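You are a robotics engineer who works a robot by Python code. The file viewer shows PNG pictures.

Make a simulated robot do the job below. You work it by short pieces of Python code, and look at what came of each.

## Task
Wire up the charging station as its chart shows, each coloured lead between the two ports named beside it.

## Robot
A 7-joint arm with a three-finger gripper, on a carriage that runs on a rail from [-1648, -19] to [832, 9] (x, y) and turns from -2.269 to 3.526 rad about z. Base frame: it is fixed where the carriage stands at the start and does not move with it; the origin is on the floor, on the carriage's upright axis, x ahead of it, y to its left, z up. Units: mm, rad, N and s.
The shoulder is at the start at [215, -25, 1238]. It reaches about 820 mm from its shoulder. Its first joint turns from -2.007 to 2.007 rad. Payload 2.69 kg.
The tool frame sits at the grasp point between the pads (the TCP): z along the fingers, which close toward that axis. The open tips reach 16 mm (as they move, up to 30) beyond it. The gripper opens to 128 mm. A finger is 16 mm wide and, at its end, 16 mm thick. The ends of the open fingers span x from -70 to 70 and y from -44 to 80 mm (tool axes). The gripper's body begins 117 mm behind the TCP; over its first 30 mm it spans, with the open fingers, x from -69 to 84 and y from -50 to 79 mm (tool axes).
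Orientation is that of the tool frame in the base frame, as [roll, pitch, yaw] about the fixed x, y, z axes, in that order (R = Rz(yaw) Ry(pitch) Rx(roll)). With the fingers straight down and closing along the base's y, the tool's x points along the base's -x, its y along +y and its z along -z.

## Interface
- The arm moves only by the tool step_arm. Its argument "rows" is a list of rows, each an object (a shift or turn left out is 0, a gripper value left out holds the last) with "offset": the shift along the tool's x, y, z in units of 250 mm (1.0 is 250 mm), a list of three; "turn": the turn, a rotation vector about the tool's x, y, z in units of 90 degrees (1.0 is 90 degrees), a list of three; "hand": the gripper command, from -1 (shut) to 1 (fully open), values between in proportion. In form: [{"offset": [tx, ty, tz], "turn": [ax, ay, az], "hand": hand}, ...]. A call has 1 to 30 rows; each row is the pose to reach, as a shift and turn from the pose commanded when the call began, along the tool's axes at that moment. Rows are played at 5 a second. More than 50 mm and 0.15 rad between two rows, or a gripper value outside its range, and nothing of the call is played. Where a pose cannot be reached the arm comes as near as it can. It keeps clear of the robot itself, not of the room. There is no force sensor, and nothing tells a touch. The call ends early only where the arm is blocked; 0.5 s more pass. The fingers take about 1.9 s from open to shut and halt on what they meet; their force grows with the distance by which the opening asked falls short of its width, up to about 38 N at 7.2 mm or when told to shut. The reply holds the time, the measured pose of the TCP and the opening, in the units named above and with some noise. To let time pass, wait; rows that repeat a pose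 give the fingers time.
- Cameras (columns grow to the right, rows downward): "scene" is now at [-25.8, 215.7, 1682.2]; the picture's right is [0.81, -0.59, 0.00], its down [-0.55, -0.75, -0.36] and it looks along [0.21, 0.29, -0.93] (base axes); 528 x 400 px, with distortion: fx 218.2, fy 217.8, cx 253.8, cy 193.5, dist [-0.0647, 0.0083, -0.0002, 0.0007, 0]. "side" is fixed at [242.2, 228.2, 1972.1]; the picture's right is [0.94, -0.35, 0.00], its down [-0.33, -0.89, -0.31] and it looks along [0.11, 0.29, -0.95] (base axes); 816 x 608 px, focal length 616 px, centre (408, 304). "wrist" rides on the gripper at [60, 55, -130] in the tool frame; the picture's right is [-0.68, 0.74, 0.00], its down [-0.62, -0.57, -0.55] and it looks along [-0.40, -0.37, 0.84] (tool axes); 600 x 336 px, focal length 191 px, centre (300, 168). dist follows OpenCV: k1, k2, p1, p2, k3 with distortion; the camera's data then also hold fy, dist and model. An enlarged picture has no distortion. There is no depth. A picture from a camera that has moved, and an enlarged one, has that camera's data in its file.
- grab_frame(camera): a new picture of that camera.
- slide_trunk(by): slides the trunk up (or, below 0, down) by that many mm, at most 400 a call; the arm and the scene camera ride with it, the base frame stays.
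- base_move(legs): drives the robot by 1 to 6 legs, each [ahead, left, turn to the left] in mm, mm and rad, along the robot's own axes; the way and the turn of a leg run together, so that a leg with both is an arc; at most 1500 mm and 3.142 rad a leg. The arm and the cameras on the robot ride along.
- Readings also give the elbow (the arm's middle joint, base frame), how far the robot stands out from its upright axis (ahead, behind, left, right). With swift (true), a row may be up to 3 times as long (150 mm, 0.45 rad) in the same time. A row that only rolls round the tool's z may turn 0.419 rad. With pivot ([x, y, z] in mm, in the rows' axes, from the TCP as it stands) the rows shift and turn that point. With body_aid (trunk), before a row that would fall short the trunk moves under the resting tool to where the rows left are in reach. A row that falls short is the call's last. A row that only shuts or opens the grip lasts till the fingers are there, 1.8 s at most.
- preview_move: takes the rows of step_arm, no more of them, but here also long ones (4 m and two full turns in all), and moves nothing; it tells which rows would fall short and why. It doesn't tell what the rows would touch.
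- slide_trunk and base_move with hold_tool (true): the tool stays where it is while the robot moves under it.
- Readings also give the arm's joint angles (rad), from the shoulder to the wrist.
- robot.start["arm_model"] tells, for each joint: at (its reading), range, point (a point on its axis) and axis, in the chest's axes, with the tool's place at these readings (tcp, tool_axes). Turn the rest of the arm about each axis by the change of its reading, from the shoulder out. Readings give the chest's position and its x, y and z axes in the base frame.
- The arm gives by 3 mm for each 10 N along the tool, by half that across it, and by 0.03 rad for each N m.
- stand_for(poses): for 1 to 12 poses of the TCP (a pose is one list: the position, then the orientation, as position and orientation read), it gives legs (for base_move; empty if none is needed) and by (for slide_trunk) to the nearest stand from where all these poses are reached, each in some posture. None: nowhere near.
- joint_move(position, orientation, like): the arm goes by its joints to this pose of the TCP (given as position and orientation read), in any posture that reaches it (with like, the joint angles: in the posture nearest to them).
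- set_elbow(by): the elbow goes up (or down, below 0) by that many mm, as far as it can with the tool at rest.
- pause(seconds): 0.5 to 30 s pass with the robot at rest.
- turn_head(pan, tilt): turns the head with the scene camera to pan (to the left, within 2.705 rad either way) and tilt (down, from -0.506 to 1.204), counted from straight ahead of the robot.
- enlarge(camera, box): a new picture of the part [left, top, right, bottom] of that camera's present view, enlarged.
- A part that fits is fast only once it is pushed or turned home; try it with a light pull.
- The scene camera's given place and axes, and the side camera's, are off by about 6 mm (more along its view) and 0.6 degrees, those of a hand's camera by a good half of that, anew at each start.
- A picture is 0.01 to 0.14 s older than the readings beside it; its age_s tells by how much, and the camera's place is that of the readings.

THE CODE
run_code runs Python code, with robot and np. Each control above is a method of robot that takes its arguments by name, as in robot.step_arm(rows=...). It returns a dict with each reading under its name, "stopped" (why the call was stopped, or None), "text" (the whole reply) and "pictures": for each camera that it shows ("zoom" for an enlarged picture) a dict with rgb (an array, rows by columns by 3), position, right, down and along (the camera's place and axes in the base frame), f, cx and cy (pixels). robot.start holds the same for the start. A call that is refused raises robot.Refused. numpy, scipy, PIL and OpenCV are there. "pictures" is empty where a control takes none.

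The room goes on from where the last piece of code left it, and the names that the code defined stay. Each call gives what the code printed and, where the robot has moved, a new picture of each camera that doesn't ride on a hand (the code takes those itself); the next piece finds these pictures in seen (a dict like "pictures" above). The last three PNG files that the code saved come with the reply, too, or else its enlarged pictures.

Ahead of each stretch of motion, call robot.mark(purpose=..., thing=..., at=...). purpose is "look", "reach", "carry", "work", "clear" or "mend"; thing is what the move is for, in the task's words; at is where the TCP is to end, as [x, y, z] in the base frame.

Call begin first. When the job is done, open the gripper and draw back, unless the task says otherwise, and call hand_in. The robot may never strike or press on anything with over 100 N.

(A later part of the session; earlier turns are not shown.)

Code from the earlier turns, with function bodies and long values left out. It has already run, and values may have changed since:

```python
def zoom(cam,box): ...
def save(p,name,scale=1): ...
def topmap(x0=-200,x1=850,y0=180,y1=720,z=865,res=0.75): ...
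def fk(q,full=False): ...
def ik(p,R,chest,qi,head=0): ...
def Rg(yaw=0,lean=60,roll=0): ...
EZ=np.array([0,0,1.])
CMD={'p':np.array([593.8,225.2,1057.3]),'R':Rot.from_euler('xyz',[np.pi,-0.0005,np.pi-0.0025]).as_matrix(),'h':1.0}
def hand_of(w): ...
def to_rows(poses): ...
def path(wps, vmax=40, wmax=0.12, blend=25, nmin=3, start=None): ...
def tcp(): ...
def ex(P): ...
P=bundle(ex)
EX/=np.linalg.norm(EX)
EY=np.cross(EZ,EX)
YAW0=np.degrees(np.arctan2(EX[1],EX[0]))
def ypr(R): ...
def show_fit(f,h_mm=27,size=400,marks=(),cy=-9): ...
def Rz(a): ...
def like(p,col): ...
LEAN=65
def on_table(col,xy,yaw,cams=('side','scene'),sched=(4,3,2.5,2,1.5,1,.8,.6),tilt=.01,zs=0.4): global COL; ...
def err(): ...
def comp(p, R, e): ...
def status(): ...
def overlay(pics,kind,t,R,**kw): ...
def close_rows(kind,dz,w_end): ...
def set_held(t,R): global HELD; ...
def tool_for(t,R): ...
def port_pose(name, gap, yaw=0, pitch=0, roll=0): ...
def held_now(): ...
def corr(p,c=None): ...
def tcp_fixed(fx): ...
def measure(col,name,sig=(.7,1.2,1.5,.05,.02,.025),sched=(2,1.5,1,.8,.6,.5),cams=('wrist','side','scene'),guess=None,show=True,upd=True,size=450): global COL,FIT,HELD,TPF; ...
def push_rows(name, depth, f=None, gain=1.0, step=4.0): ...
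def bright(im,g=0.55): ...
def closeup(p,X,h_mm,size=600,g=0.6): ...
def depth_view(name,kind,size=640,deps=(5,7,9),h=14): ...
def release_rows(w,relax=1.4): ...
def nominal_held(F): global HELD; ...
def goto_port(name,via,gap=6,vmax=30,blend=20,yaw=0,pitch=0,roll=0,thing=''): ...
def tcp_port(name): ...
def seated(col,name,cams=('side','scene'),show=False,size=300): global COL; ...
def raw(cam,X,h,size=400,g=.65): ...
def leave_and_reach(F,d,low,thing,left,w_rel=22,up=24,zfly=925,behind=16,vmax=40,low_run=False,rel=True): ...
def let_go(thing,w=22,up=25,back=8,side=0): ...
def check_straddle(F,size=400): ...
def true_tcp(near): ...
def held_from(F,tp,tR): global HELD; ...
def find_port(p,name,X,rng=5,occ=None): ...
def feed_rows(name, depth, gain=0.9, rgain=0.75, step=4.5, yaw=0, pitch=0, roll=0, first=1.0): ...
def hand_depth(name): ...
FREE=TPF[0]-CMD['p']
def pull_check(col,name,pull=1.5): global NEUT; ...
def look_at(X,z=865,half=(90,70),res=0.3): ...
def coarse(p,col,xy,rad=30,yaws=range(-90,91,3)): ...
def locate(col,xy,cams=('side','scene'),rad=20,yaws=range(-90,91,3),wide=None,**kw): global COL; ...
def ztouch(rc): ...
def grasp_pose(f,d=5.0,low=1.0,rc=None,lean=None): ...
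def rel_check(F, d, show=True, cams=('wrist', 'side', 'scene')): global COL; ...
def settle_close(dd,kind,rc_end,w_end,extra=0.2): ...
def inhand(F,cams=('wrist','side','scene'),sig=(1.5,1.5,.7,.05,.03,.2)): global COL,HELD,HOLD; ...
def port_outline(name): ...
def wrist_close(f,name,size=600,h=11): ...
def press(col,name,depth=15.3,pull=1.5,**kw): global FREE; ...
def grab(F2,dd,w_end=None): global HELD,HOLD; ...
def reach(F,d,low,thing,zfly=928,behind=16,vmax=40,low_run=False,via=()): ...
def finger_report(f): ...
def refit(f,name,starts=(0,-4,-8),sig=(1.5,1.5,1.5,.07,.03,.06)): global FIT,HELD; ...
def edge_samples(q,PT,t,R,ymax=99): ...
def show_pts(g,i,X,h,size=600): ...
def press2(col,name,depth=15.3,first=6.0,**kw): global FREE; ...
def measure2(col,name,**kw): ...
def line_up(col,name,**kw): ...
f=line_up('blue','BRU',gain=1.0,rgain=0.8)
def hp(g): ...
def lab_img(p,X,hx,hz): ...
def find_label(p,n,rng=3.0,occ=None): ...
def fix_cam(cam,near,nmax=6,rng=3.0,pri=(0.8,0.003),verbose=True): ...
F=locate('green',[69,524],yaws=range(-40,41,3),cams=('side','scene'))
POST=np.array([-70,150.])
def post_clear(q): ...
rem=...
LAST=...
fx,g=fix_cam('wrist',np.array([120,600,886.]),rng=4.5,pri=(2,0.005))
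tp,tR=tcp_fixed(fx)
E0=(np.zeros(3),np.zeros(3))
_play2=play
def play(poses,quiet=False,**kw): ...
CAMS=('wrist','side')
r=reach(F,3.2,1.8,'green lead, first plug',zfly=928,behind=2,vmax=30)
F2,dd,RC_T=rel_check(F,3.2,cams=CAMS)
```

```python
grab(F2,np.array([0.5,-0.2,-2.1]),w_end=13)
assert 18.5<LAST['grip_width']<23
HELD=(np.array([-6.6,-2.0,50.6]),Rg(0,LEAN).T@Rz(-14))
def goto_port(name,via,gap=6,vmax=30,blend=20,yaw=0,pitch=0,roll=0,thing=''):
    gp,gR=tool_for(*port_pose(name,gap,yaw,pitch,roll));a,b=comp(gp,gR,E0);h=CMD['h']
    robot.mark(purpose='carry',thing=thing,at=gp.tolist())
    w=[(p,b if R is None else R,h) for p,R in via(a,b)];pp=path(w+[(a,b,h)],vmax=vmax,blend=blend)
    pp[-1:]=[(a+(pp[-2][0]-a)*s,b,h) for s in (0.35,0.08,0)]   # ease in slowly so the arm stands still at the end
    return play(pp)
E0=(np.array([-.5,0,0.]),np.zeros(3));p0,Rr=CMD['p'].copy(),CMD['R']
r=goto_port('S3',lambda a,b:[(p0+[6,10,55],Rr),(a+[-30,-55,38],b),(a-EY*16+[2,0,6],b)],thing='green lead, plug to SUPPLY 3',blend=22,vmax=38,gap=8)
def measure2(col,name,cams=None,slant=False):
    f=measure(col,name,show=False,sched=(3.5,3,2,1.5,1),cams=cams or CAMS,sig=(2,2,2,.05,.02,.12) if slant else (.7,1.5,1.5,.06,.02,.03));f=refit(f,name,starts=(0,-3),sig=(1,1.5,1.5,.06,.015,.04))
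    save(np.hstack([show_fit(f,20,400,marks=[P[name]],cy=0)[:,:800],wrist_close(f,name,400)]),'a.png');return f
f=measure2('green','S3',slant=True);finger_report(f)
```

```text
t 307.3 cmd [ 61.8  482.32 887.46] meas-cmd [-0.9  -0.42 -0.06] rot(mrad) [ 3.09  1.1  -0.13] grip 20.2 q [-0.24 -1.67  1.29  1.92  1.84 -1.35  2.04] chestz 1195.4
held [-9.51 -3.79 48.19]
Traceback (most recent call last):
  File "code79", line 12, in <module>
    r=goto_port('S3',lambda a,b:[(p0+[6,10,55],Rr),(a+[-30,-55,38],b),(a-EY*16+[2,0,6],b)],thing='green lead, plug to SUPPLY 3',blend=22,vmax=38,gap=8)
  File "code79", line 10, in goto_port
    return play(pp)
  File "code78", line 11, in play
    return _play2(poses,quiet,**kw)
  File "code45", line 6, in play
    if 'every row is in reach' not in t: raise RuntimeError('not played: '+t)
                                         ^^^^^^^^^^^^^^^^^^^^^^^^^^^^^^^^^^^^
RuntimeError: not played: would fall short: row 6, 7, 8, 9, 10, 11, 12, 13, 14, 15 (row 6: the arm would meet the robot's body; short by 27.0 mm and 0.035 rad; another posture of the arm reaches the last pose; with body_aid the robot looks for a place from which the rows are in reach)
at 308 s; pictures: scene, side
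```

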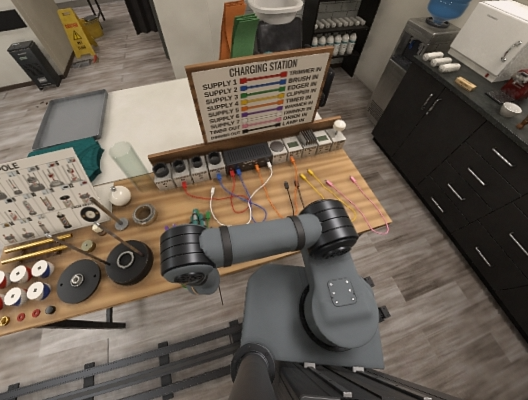

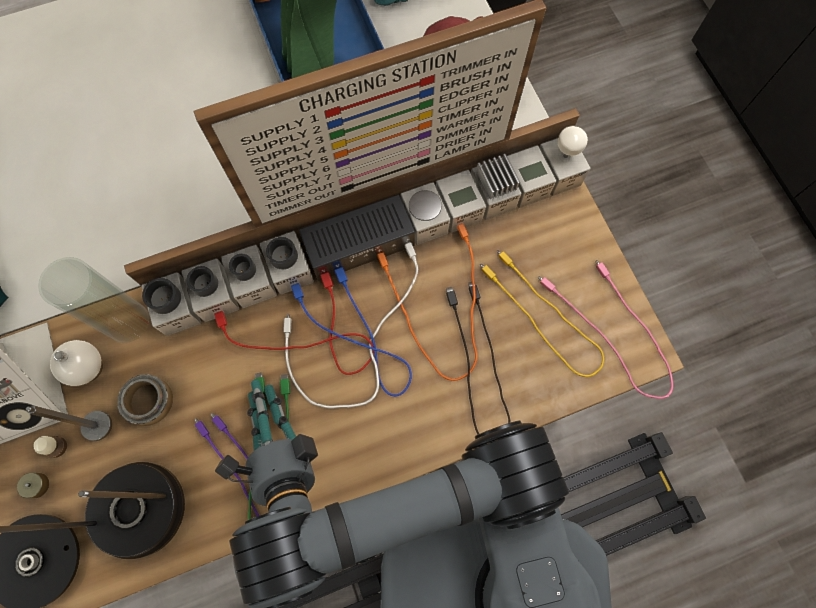

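```python
def pv(poses):
    st=max(1,int(np.ceil(len(poses)/30)));return robot.preview_move(rows=to_rows(poses[::-1][::st][::-1]))['text']
gp,gR=tool_for(*port_pose('S3',8));h=CMD['h']
for yy,zz in ((560,940),(575,940),(585,935)):
    pp=path([(p0+[6,14,48],Rr,h),(np.array([140,yy,zz]),Rg(4,LEAN),h),(np.array([280,yy+5,zz]),gR,h),(gp-EY*14+[0,0,6],gR,h),(gp,gR,h)],vmax=38,blend=20);print(yy,len(pp),pv(pp))
```

```text
560 13 every row is in reach
575 13 every row is in reach
585 13 every row is in reach
at 310 s; pictures: scene, side
```

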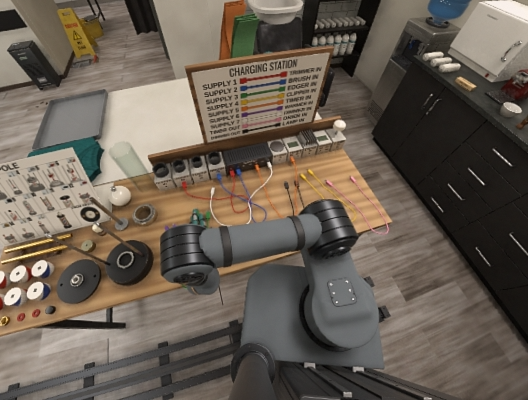

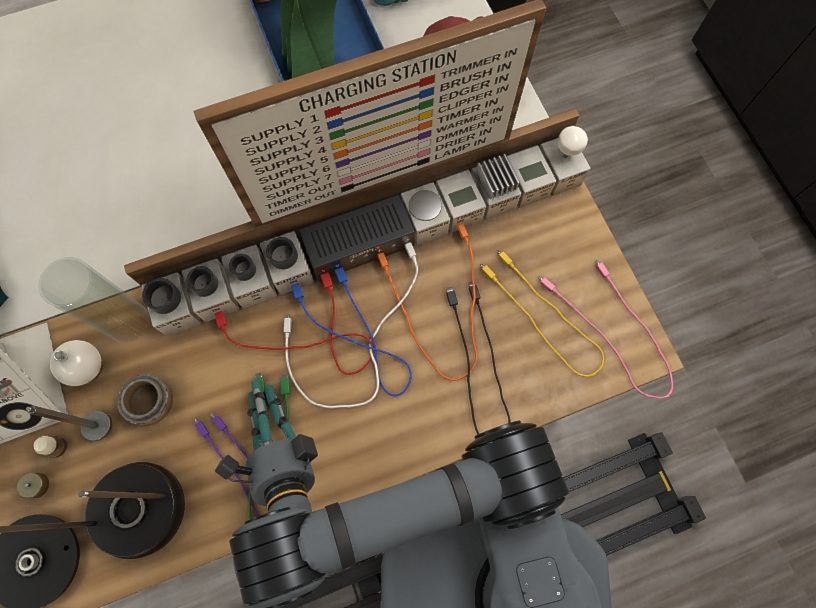

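```python
def measure2(col,name,cams=None,slant=False):
    f=measure(col,name,show=False,sched=(3.5,3,2,1.5,1),cams=cams or CAMS,sig=(2,2,2,.05,.02,.12) if slant else (.7,1.5,1.5,.06,.02,.03));f=refit(f,name,starts=(0,-3),sig=(1,1.5,1.5,.06,.015,.04))
    save(np.hstack([show_fit(f,20,400,marks=[P[name]],cy=0)[:,:800],wrist_close(f,name,400)]),'a.png');return f
r=goto_port('S3',lambda a,b:[(p0+[6,14,50],Rr),(np.array([140,563,943.]),Rg(4,LEAN)),(np.array([285,570,942.]),b),(a-EY*14+[0,0,6],b)],thing='green lead, plug to SUPPLY 3',blend=20,vmax=38,gap=8)
f=measure2('green','S3',slant=True);finger_report(f)
```

```text
t 314.3 cmd [301.84 605.85 909.09] meas-cmd [-0.94 -0.15 -0.89] rot(mrad) [1.09 0.28 1.75] grip 19.5 q [ 0.57 -1.44  1.23  2.26  0.77 -1.77  2.2 ] chestz 1193.4
wrist fix [ 0.63  0.11 -0.07 -0.06  0.58 -1.04] [('s2*', 0.99), ('s1*', 0.99), ('bru*', 0.97)] res/sigma 0.3
tip-port (x,y,z) [-2.97 -8.28 -0.09] ypr [ 4.26 -1.32  0.59] [131, 51] 0.14 | in hand [-4.97 -1.94 50.99] [-9.74 -1.36  0.47] | tcp-cmd [-1.08 -0.25  0.19]
0 tip-port [-2.99 -8.31 -0.24] ypr [ 4.08 -2.39  0.88] [128, 52] 0.083
-3 tip-port [-2.98 -8.24 -0.33] ypr [ 4.08 -2.61  0.88] [127, 51] 0.076
in hand [-4.95 -1.96 51.05] [-9.92 -2.65  0.76]
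   left finger end from rear face centre [-16.14   1.29   1.52]
   right finger end from rear face centre [14.14  6.58  2.16]
   upper finger end from rear face centre [-3.26 13.9  26.43]
at 318 s; pictures: scene, side, a.png
```

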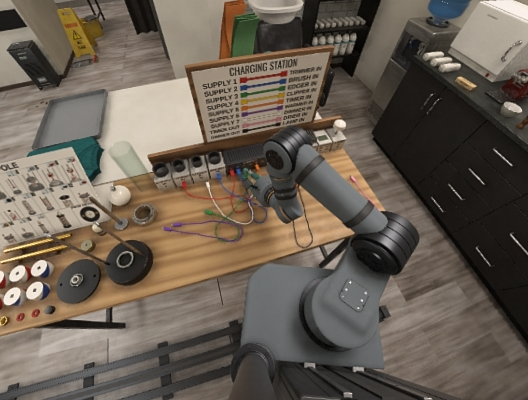

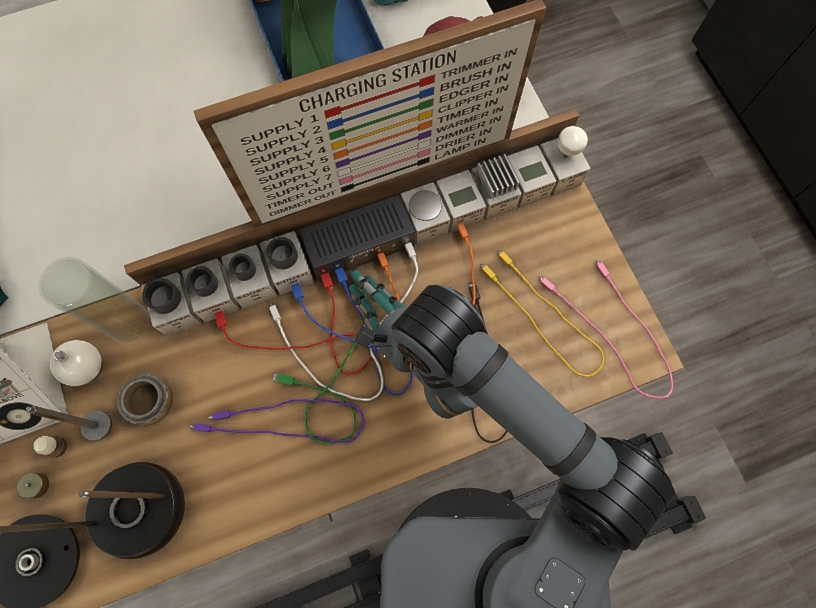

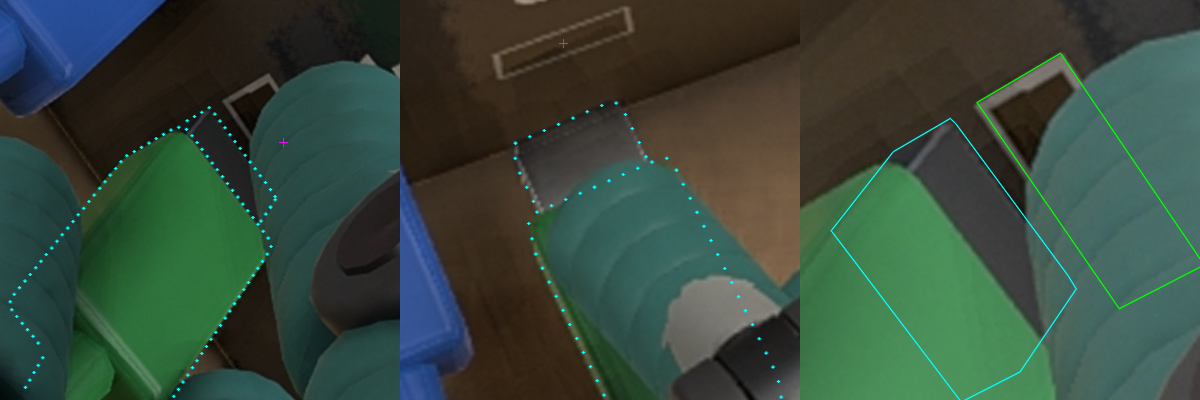

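```python
press2('green','S3',gain=1.0,rgain=0.8,yaw=1.5)
```

```text
t 319.3 cmd [302.49 619.05 907.45] meas-cmd [-1.49 -2.85 -0.05] rot(mrad) [-3.27  2.86  2.82] grip 19.5 q [ 0.54 -1.43  1.29  2.19  0.84 -1.8   2.21] chestz 1204.0
   tip by hand pose [ 0.63  3.07 -0.25] give [-0.85  2.8  -0.02]
t 322.6 cmd [302.4  628.35 907.45] meas-cmd [ 1.4  -6.75 -1.65] rot(mrad) [-8.04 -3.31 -1.3 ] grip 19.3 q [ 0.53 -1.4   1.29  2.18  0.82 -1.77  2.19] chestz 1203.7
   tip by hand pose [ 2.8   9.09 -1.37] give [-2.64  5.98  0.81]
tcp-port [  7.26 -45.99  20.95] tcp-cmd [ 1.56 -6.19 -0.62]
tcp-port [  7.01 -46.13  20.4 ] tcp-cmd [ 1.23  1.17 -1.16]
   tip by hand pose [ 2.77  9.25 -1.25] give [-2.32 -1.41  1.34]
hand followed the pull by -0.16 of 1.5
at 331 s; pictures: scene, side, a.png
```

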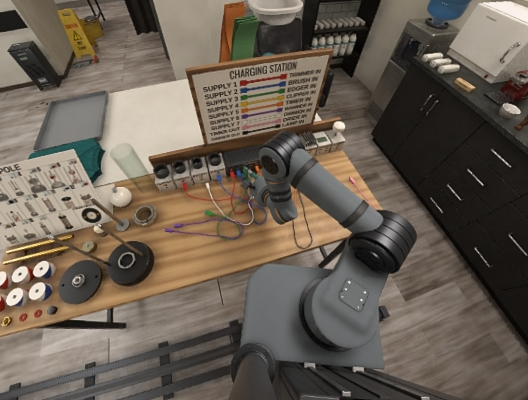

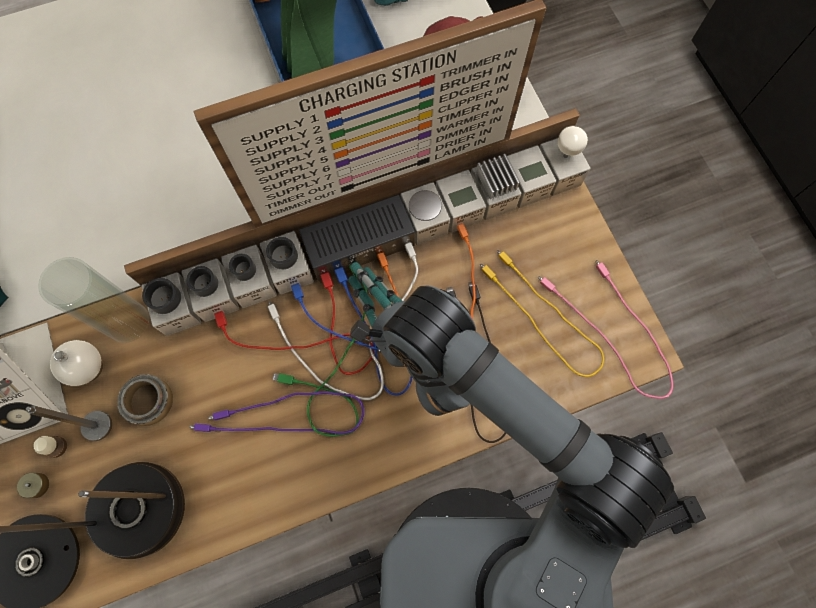

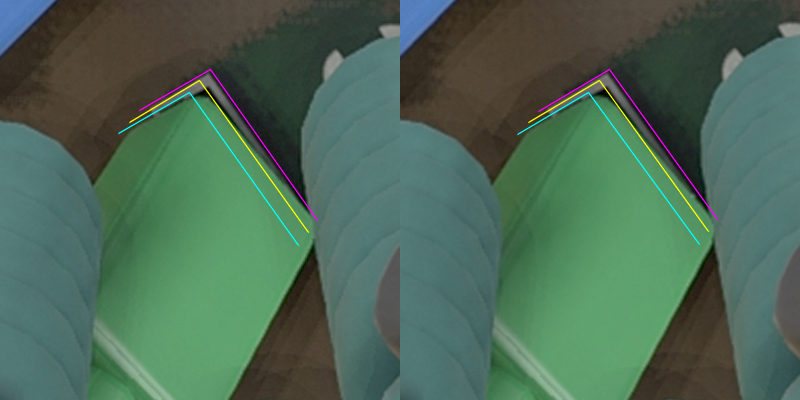

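```python
t,R=port_pose('S3',-7.5,yaw=4)
f=measure('green','S3',show=False,guess=(t,R),sig=(1,1.5,1,.06,.03,.08),cams=CAMS,sched=(2.5,2,1.5,1,.8,.6),upd=False);finger_report(f)
save(np.hstack([show_pts(f,0,f['t']+f['R']@[-8,-14,0],32,650),show_pts(f,1,f['t']+f['R']@[-8,-14,0],32,650)]),'a.png')
```

```text
wrist fix [-0.   -0.4   0.89  0.47  0.95  0.99] [('s2*', 0.98), ('s1*', 0.98), ('bru*', 0.97)] res/sigma 0.4
tip-port (x,y,z) [-0.87  7.09  0.48] ypr [ 7.02 -0.12  0.6 ] [108, 39] 0.1 | in hand [-1.83 -0.99 49.11] [-4.52 -2.28  1.52] | tcp-cmd [ 1.25  1.08 -1.07]
   left finger end from rear face centre [-15.4    4.62  -0.03]
   right finger end from rear face centre [15.07  7.02  0.87]
   upper finger end from rear face centre [-1.7  16.01 24.81]
at 337 s; pictures: a.png
```

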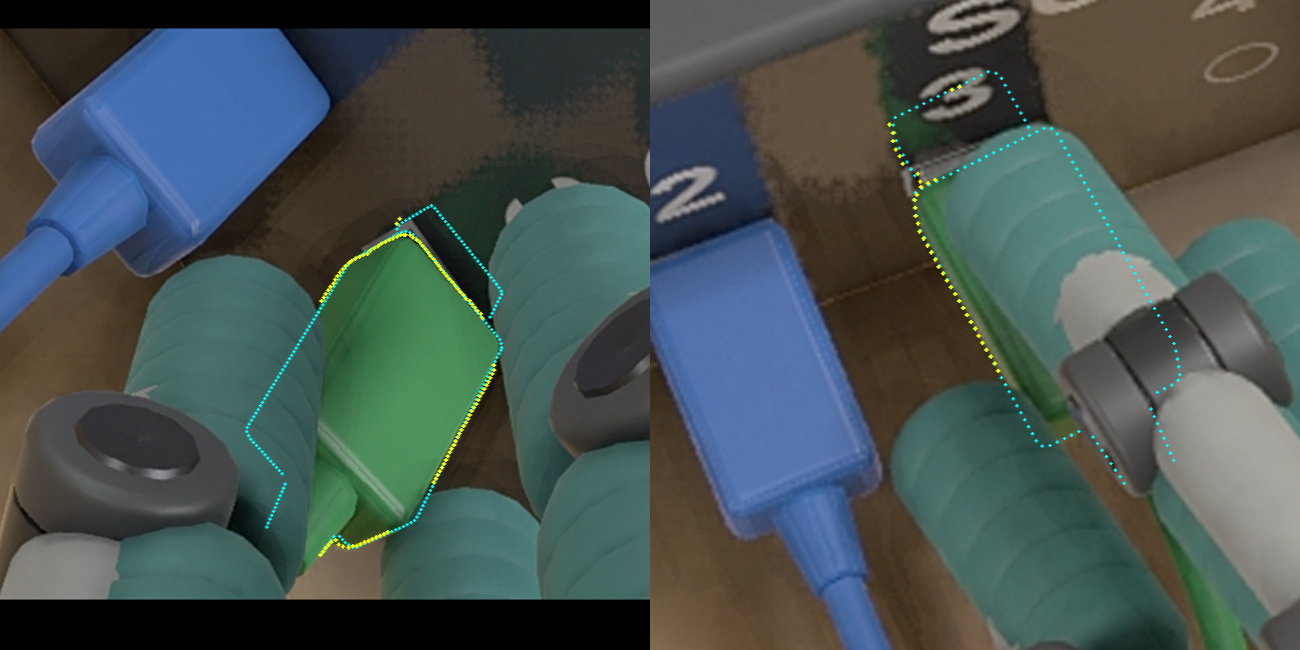

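```python
def by_tips(name,x,y,z,yaw,w):
    # command that puts the middle of the two lower finger ends at x,y,z from the port
    R=Rg(YAW0+yaw,LEAN);rc=w/2+8;return P[name]+EX*x+EY*y+EZ*z-R@[0,-rc/2,29.3]-FREE,R,hand_of(w)
tp,tR=TPF;E_=tp+tR@[0,-8.8,29.3]-P['S3'];print(E_@EX,E_@EY,E_[2],ypr(Rz(-YAW0)@tR@Rg(0,LEAN).T),FREE)
R_=CMD['R'];p1=CMD['p']+[3.1,0.8,-0.6]
pp=[(p1,R_,hand_of(23.5))]*2+[(p1+[0.6,-5,0],R_,hand_of(23.5)),by_tips('S3',3.8,-33.5,0,7,22),by_tips('S3',3.2,-34.5,-1.5,2,14)]
for p,R,h in pp: print(p,ypr(R@Rg(0,LEAN).T))
robot.mark(purpose='mend',thing='green lead, regrip behind the plug in SUPPLY 3',at=(pp[-1][0]+FREE).tolist())
HOLD=None;play(pp)
t,R=port_pose('S3',-7.2,yaw=5)
f=measure('green','S3',show=False,guess=(t,R),sig=(1,1.5,1,.06,.03,.08),cams=CAMS,sched=(3,2.5,2,1.5,1,.8,.6),upd=False);finger_report(f)
save(np.hstack([show_pts(f,0,f['t']+f['R']@[-4,-18,0],30,600),show_pts(f,1,f['t']+f['R']@[-4,-18,0],30,600)]),'a.png')
```

```text
2.677937009574895 -23.06703259111519 0.9843500932233837 [11.58  2.08 -1.09] [-1.08 -0.25  0.19]
[305.57 621.64 906.85] [12.51  1.93 -1.06]
[305.57 621.64 906.85] [12.51  1.93 -1.06]
[306.17 616.64 906.85] [12.51  1.93 -1.06]
[304.42 612.51 906.69] [7.54 0.   0.  ]
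[301.91 610.49 903.37] [2.54 0.   0.  ]
t 338.4 cmd [301.91 610.49 903.37] meas-cmd [ 0.89 -0.49 -1.57] rot(mrad) [-3.87 -0.17 -0.81] grip 13.9 q [ 0.46 -1.51  1.27  2.18  1.07 -1.67  2.26] chestz 1203.6
wrist fix [ 0.49  0.64  0.35  1.02  2.05 -0.47] [('s2*', 0.98), ('s4*', 0.92), ('s5*', 0.88), ('s1*', 0.99), ('S6', 0.87), ('s6*', 0.98), ('s7*', 0.94), ('WARM', 0.98), ('warm*', 0.99)] res/sigma 0.7
tip-port (x,y,z) [-0.87  7.77  0.58] ypr [6.27 2.39 1.31] [108, 79] 0.1 | in hand [ 3.43  8.64 57.81] [4.22 2.42 1.29] | tcp-cmd [ 0.45  0.6  -0.65]
   left finger end from rear face centre [-11.86  -4.74  -1.47]
   right finger end from rear face centre [13.95 -6.64 -0.81]
   upper finger end from rear face centre [ 1.29  4.61 18.78]
at 338 s; pictures: scene, side, a.png
```

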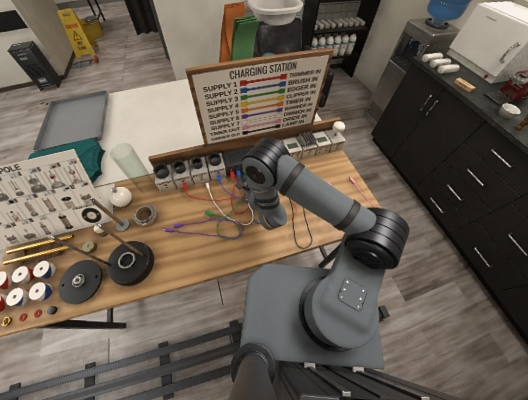

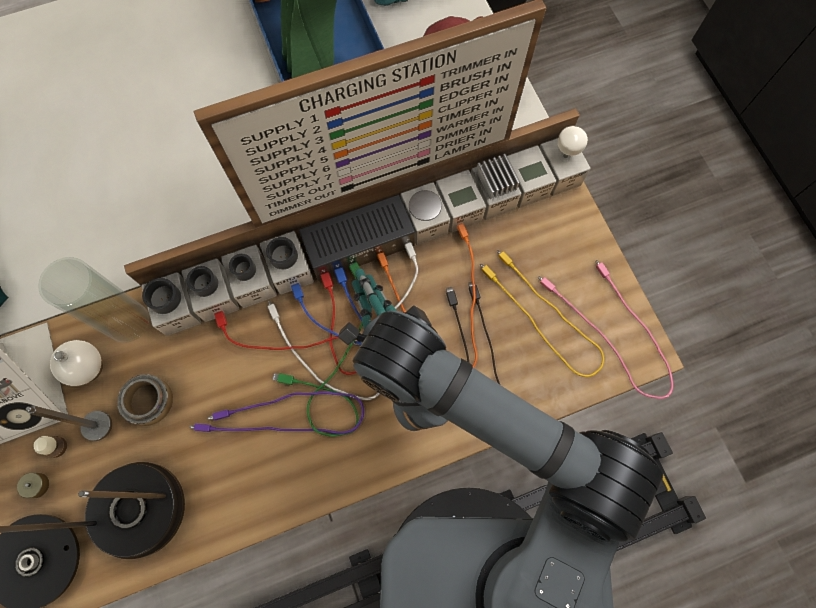

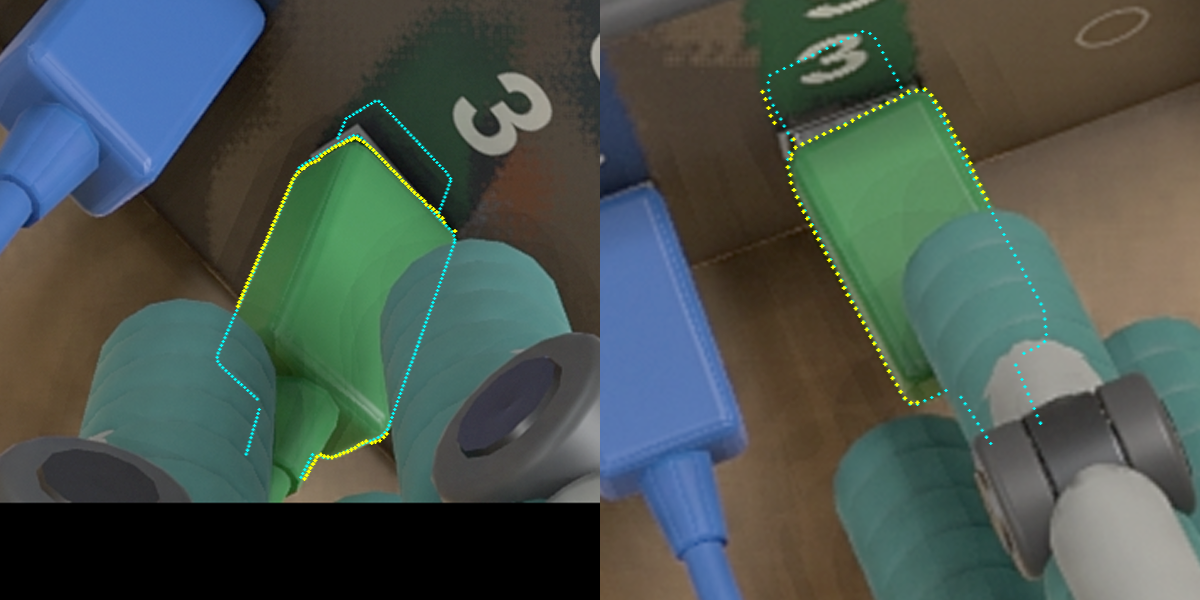

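```python
FREE=TPF[0]-CMD['p']
pp=[by_tips('S3',3.0,-32,-2.4,1.5,13.9),by_tips('S3',2.6,-31.3,-2.2,1.0,10),by_tips('S3',0.0,-30.6,-1.6,0,10),by_tips('S3',-0.3,-27,-1.5,0,10),by_tips('S3',-0.2,-23.3,-1.5,0,10)]
pp=pp[:1]+[(p,R,hand_of(7)) for p,R,h in pp[1:]]
robot.mark(purpose='work',thing='green lead, press plug home in SUPPLY 3',at=(pp[-1][0]+FREE-EY*6.5).tolist())
play(pp)
t,R=port_pose('S3',-8.5,yaw=1)
f=measure('green','S3',show=False,guess=(t,R),sig=(1,1.5,1,.06,.03,.08),cams=CAMS,sched=(3,2.5,2,1.5,1,.8,.6),upd=False);finger_report(f)
save(np.hstack([show_pts(f,0,f['t']+f['R']@[-4,-18,0],30,600),show_pts(f,1,f['t']+f['R']@[-4,-18,0],30,600)]),'a.png')
```

```text
t 339.8 cmd [296.05 620.36 903.31] meas-cmd [ 0.05 -6.26 -1.01] rot(mrad) [-9.86 -1.1   2.09] grip 9.1 q [ 0.42 -1.5   1.26  2.16  1.11 -1.61  2.23] chestz 1203.3
wrist fix [ 0.6  -0.89 -0.07  0.33  0.55 -0.58] [('s3*', 0.97), ('s2*', 0.98), ('s4*', 0.95), ('s5*', 0.94), ('s1*', 0.99), ('S6', 0.9), ('s6*', 0.95), ('s7*', 0.93)] res/sigma 1.1
tip-port (x,y,z) [-0.18  9.29  0.16] ypr [-0.36 -0.2   2.07] [36, 45] 0.07 | in hand [-0.37  7.59 55.58] [-0.51  0.38  2.18] | tcp-cmd [ 0.21 -5.41 -0.08]
   left finger end from rear face centre [-10.92  -2.58  -1.68]
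   right finger end from rear face centre [10.8  -2.39 -0.85]
   upper finger end from rear face centre [-0.78  5.58 15.73]
at 340 s; pictures: scene, side, a.png
```

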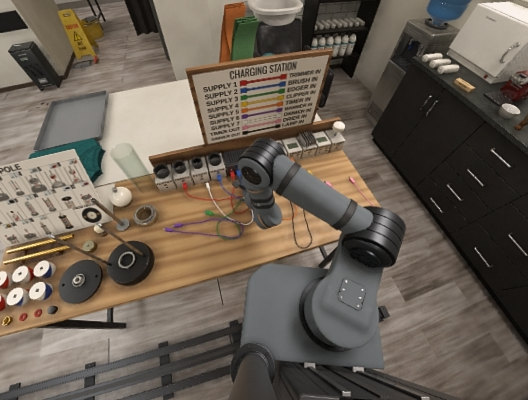

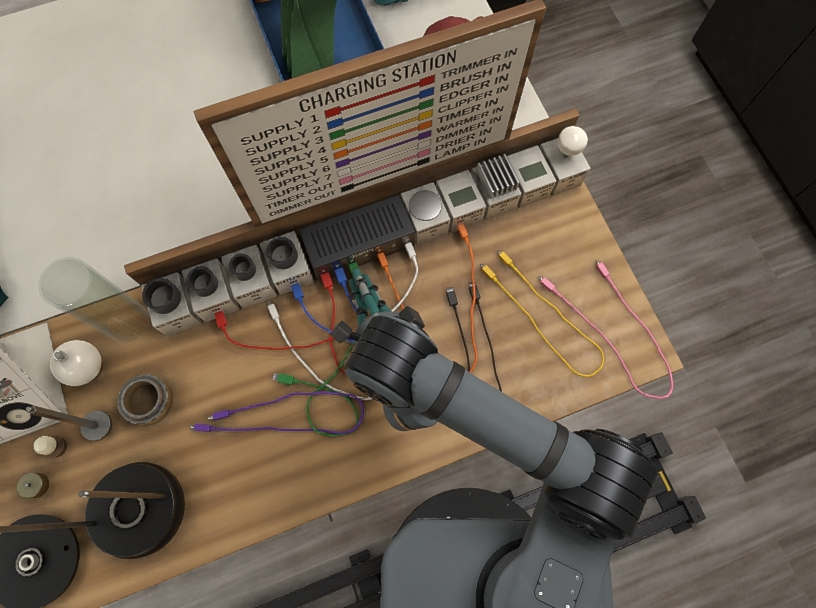

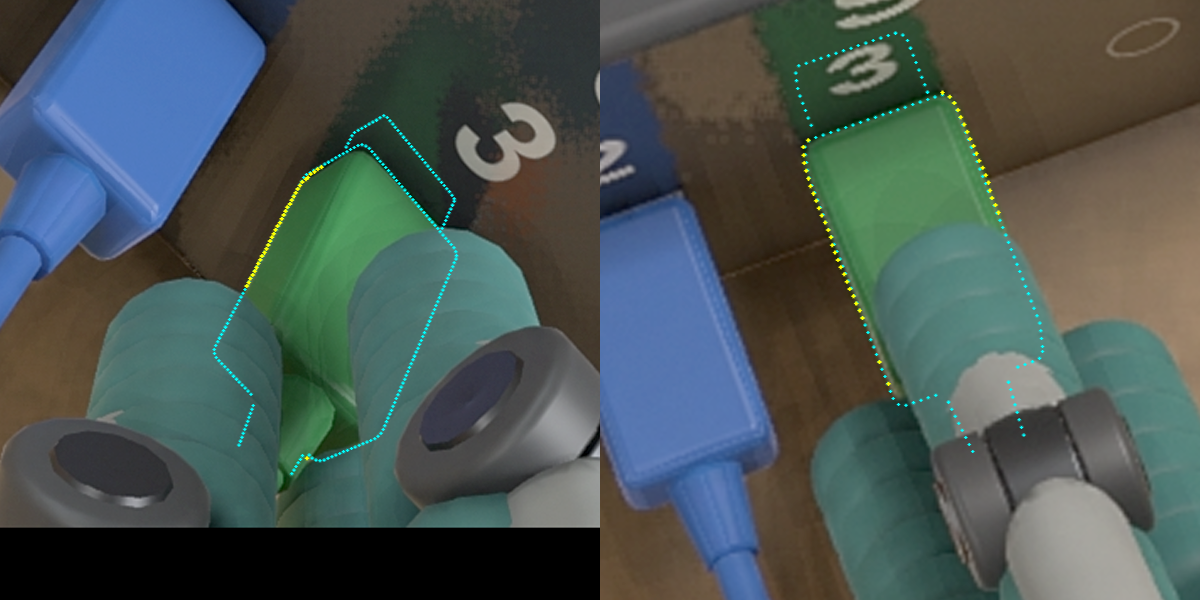

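```python
p0=CMD['p'].copy();give=6.0;NEUT=p0-EY*give;t1=TPF[0]
robot.mark(purpose='work',thing='green lead, light pull at SUPPLY 3',at=(NEUT-EY*1.4).tolist())
play([(p0-EY*(give+1.4)*s,CMD['R'],CMD['h']) for s in (.55,1)]);t2=tcp_port('S3');print('hand moved',t2-t1);A_=depth_view('S3','flat',400,h=16)[1]
if abs((t2-t1)@EY)<0.9:
    let_go('green lead, plug in SUPPLY 3',w=16,up=30,back=10)
    save(np.hstack([A_,raw('side',P['S2']-EY*16,45)]),'b.png');save(topmap(z=863,y0=250),'a.png')
else: save(A_,'b.png')
```

```text
t 340.5 cmd [296.12 612.96 903.31] meas-cmd [-0.02  0.94 -1.11] rot(mrad) [-1.9   2.98  2.1 ] grip 9.1 q [ 0.43 -1.51  1.27  2.16  1.12 -1.62  2.24] chestz 1203.7
hand moved [-0.09 -0.25 -0.17]
tcp-port [ -0.59 -53.37  17.17] tcp-cmd [ 0.05  1.73 -0.25]
at 342 s; pictures: scene, side, b.png, a.png
```

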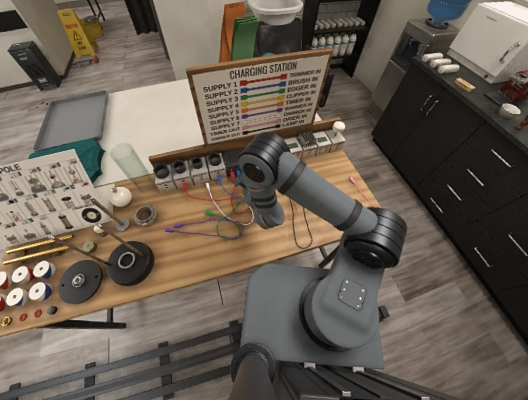

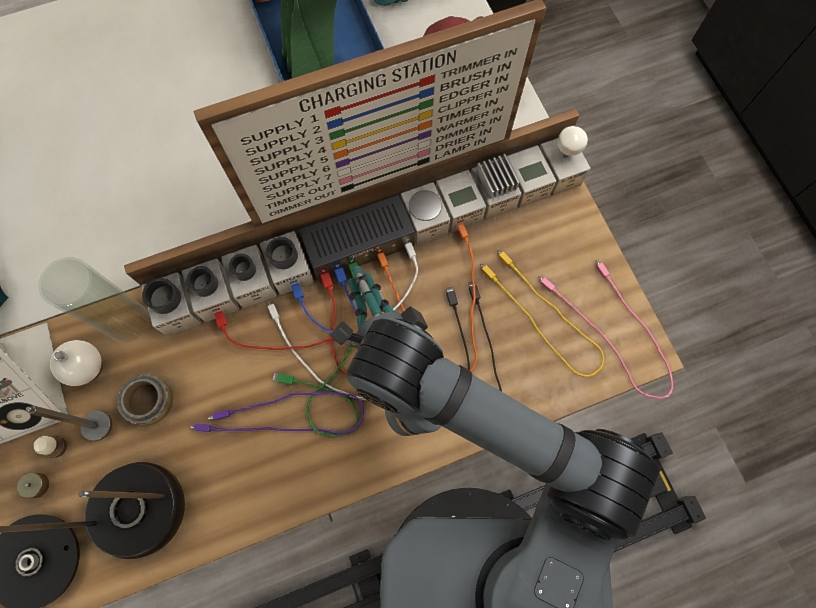

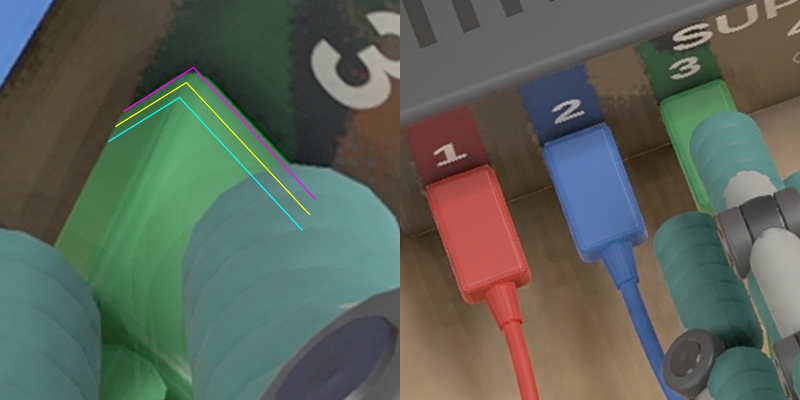

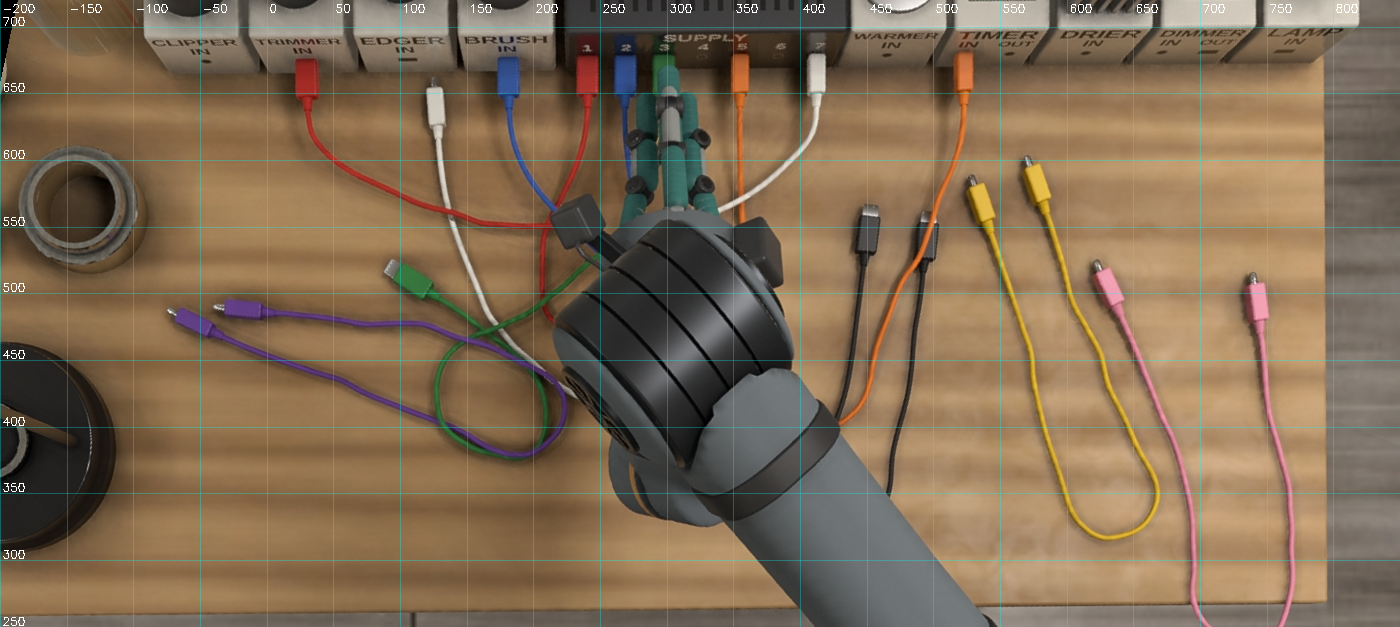

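```python
F=locate('white',[126,652],yaws=range(-30,31,3),cams=('side',),tilt=.05,zs=.3);A_=show_fit(F,30,300)
E0=(np.array([-.2,0.3,-0.2]),np.zeros(3))
r=reach(F,3.5,1.8,'white lead, second plug',zfly=932,behind=8,vmax=36);F2,dd,RC_T=rel_check(F,3.5,cams=CAMS)
p=zoom('side',[270,300,430,420]);save(p,'b.png')
```

```text
white coarse 1.4 [125.5 652. ] 6 fit [125.98 652.   865.72] [ 4.19  1.31 -7.04] [128] 0.09
t 344.6 cmd [129.13 611.38 890.36] meas-cmd [-0.33  0.72 -0.76] rot(mrad) [ 2.05  1.15 -3.52] grip 23.5 q [ 0.02 -1.44  1.32  1.9   1.35 -1.4   2.04] chestz 1207.2
plug [126.69 652.35 865.82] moved [0.7  0.35 0.1 ] 5.5 [125] 0.13 | shift wanted [ 1.57  1.2  -2.67] hand yaw err 1.4 | tcp-cmd [-0.15 -0.48  0.55]
at 345 s; pictures: scene, side, a.png, b.png
```

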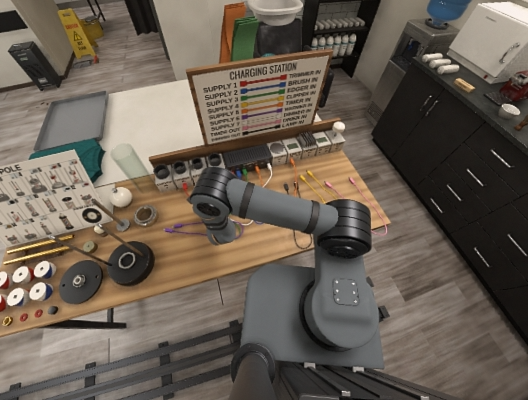

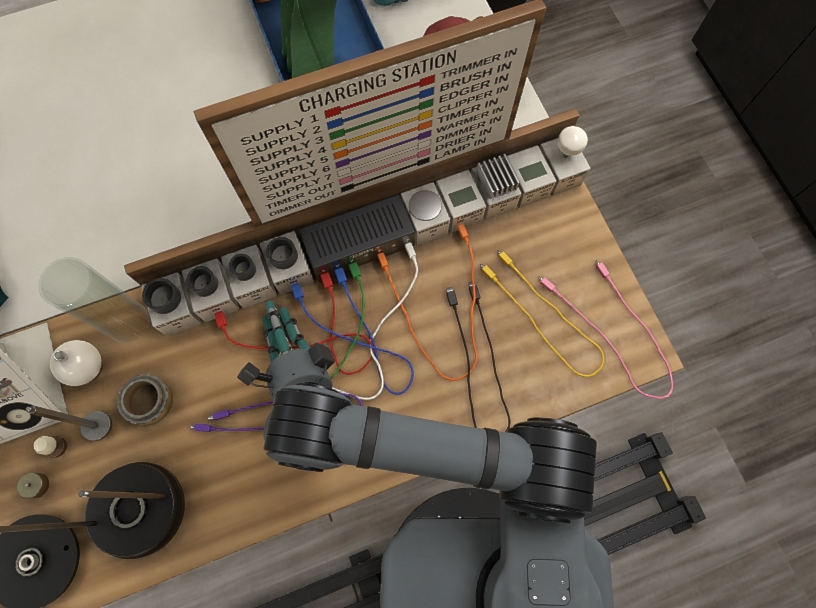

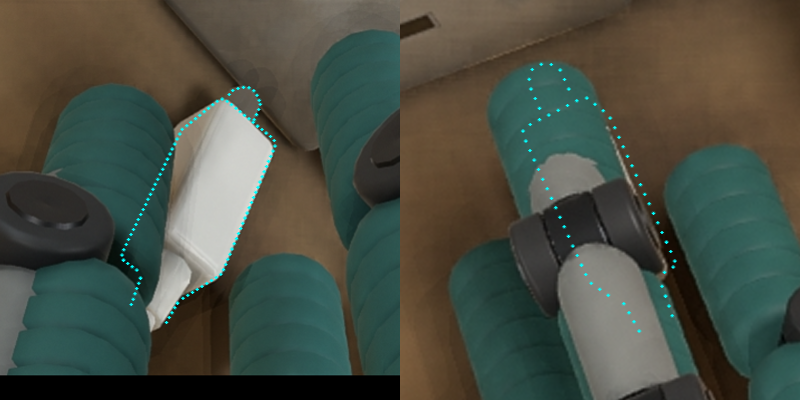

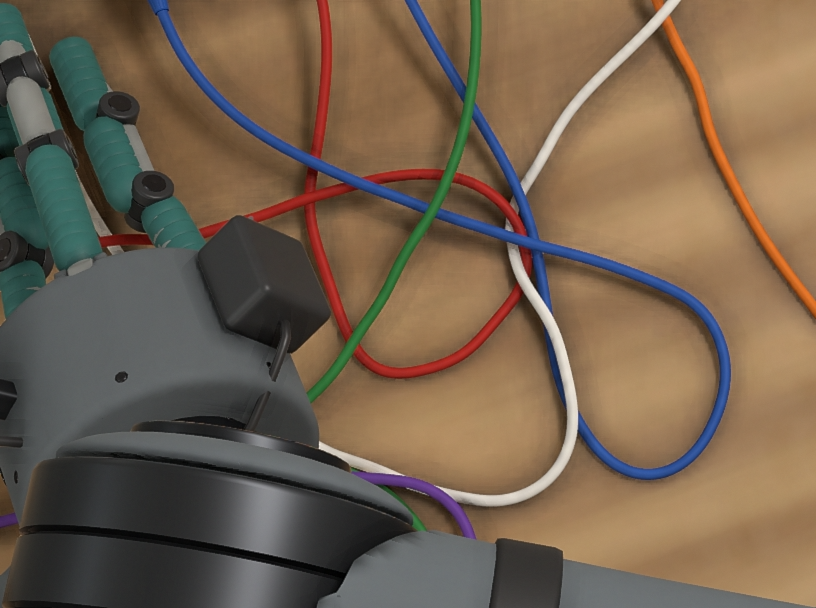

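```python
grab(F2,np.array([1.0,0.6,-2.2]))
assert 13<LAST['grip_width']<17
p0,Rr,h=CMD['p'].copy(),CMD['R'],CMD['h']
mid=np.array([450,572,985.])
robot.mark(purpose='carry',thing='white lead, plug to DIMMER IN',at=mid.tolist())
r=play(path([(p0+[2,-14,50],Rr,h),(np.array([190,578,985.]),Rg(0,LEAN),h),(mid,Rg(0,LEAN),h)],vmax=32,blend=25))
save(zoom('side',[190,240,530,490]),'a.png');save(zoom('scene',[160,150,330,275]),'b.png',1.6)
```

```text
t 345.6 cmd [130.13 611.98 886.4 ] meas-cmd [-0.43 -1.08 -0.1 ] rot(mrad) [ 4.05  1.3  -1.52] grip 14.4 q [ 0.02 -1.44  1.34  1.89  1.34 -1.4   2.04] chestz 1207.2
held [-0.3  -2.33 46.23]
t 350.3 cmd [450. 572. 985.] meas-cmd [-1.1 -0.2  0. ] rot(mrad) [-0.87  2.    2.59] grip 14.4 q [ 0.86 -1.46  0.99  2.5   0.76 -1.78  2.21] chestz 1207.2
at 351 s; pictures: scene, side, a.png, b.png
```

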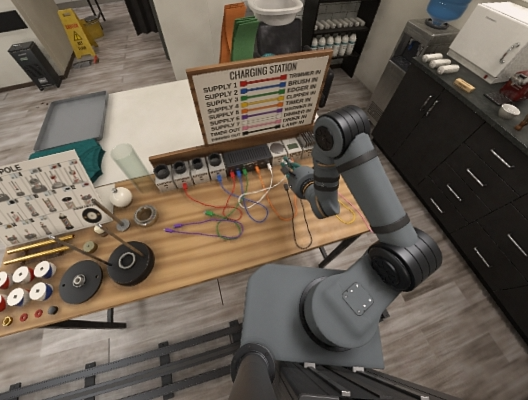

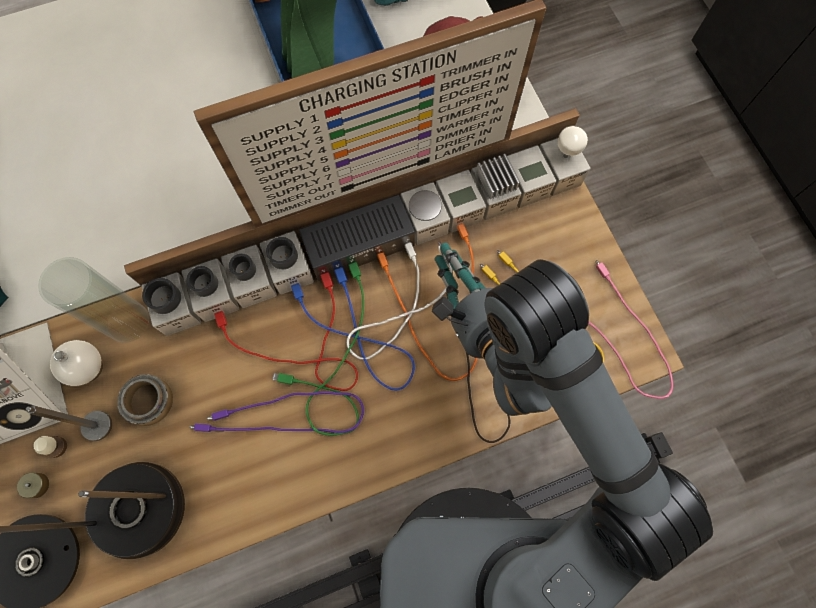

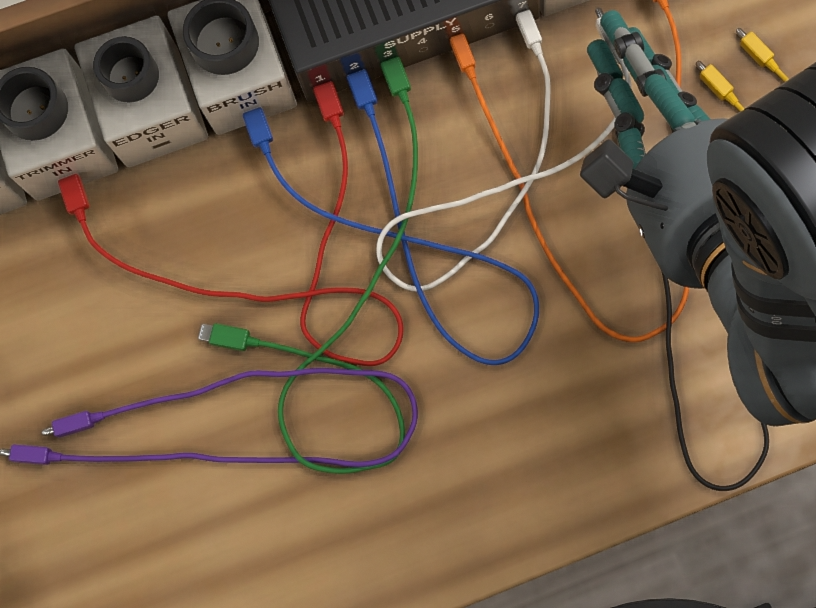

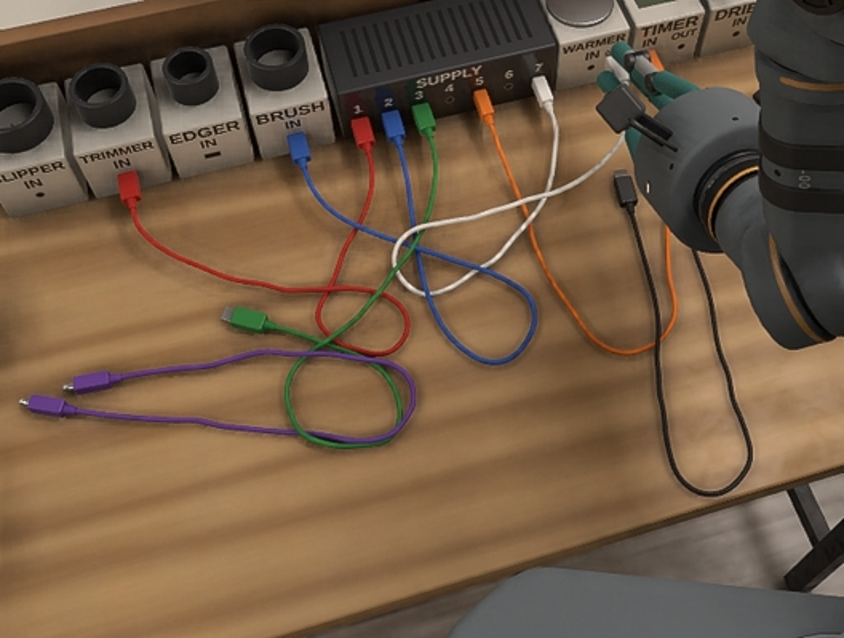

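```python
E0=(np.array([-.8,0,-.3]),np.zeros(3))
r=goto_port('DIN',lambda a,b:[(np.array([640,582,965.]),b),(a-EY*14+[0,0,8],b)],thing='white lead, plug to DIMMER IN',blend=22,vmax=28,gap=6.5)
f=measure2('white','DIN');save(zoom('side',[290,200,600,430]),'b.png')
```

```text
t 355.4 cmd [663.16 615.13 907.84] meas-cmd [-0.16  0.37  0.56] rot(mrad) [-1.84 -4.02 -0.91] grip 14.4 q [ 1.05 -0.91  1.26  1.87 -0.15 -1.33  1.94] chestz 1205.4
wrist fix [ 0.29 -1.58  1.22 -0.09  1.66 -1.05] [('DIN', 0.96), ('din*', 0.95), ('DRI', 0.97), ('dri*', 0.97), ('LAMP', 0.93), ('lamp*', 0.83), ('TOUT', 0.97), ('tout*', 0.9)] res/sigma 2.0
tip-port (x,y,z) [-0.18 -7.11  1.31] ypr [ 0.85 -0.05  0.35] [83, 40] 0.16 | in hand [-0.27 -1.4  45.34] [ 1.02 -0.07  0.57] | tcp-cmd [-1.02 -0.21 -0.21]
0 tip-port [-0.31 -7.15  1.37] ypr [1.41 0.27 0.74] [76, 37] 0.113
-3 tip-port [-0.26 -7.12  1.2 ] ypr [ 1.24 -0.26  0.74] [76, 37] 0.116
in hand [-0.23 -1.41 45.31] [1.58 0.25 0.96]
at 360 s; pictures: scene, side, a.png, b.png
```

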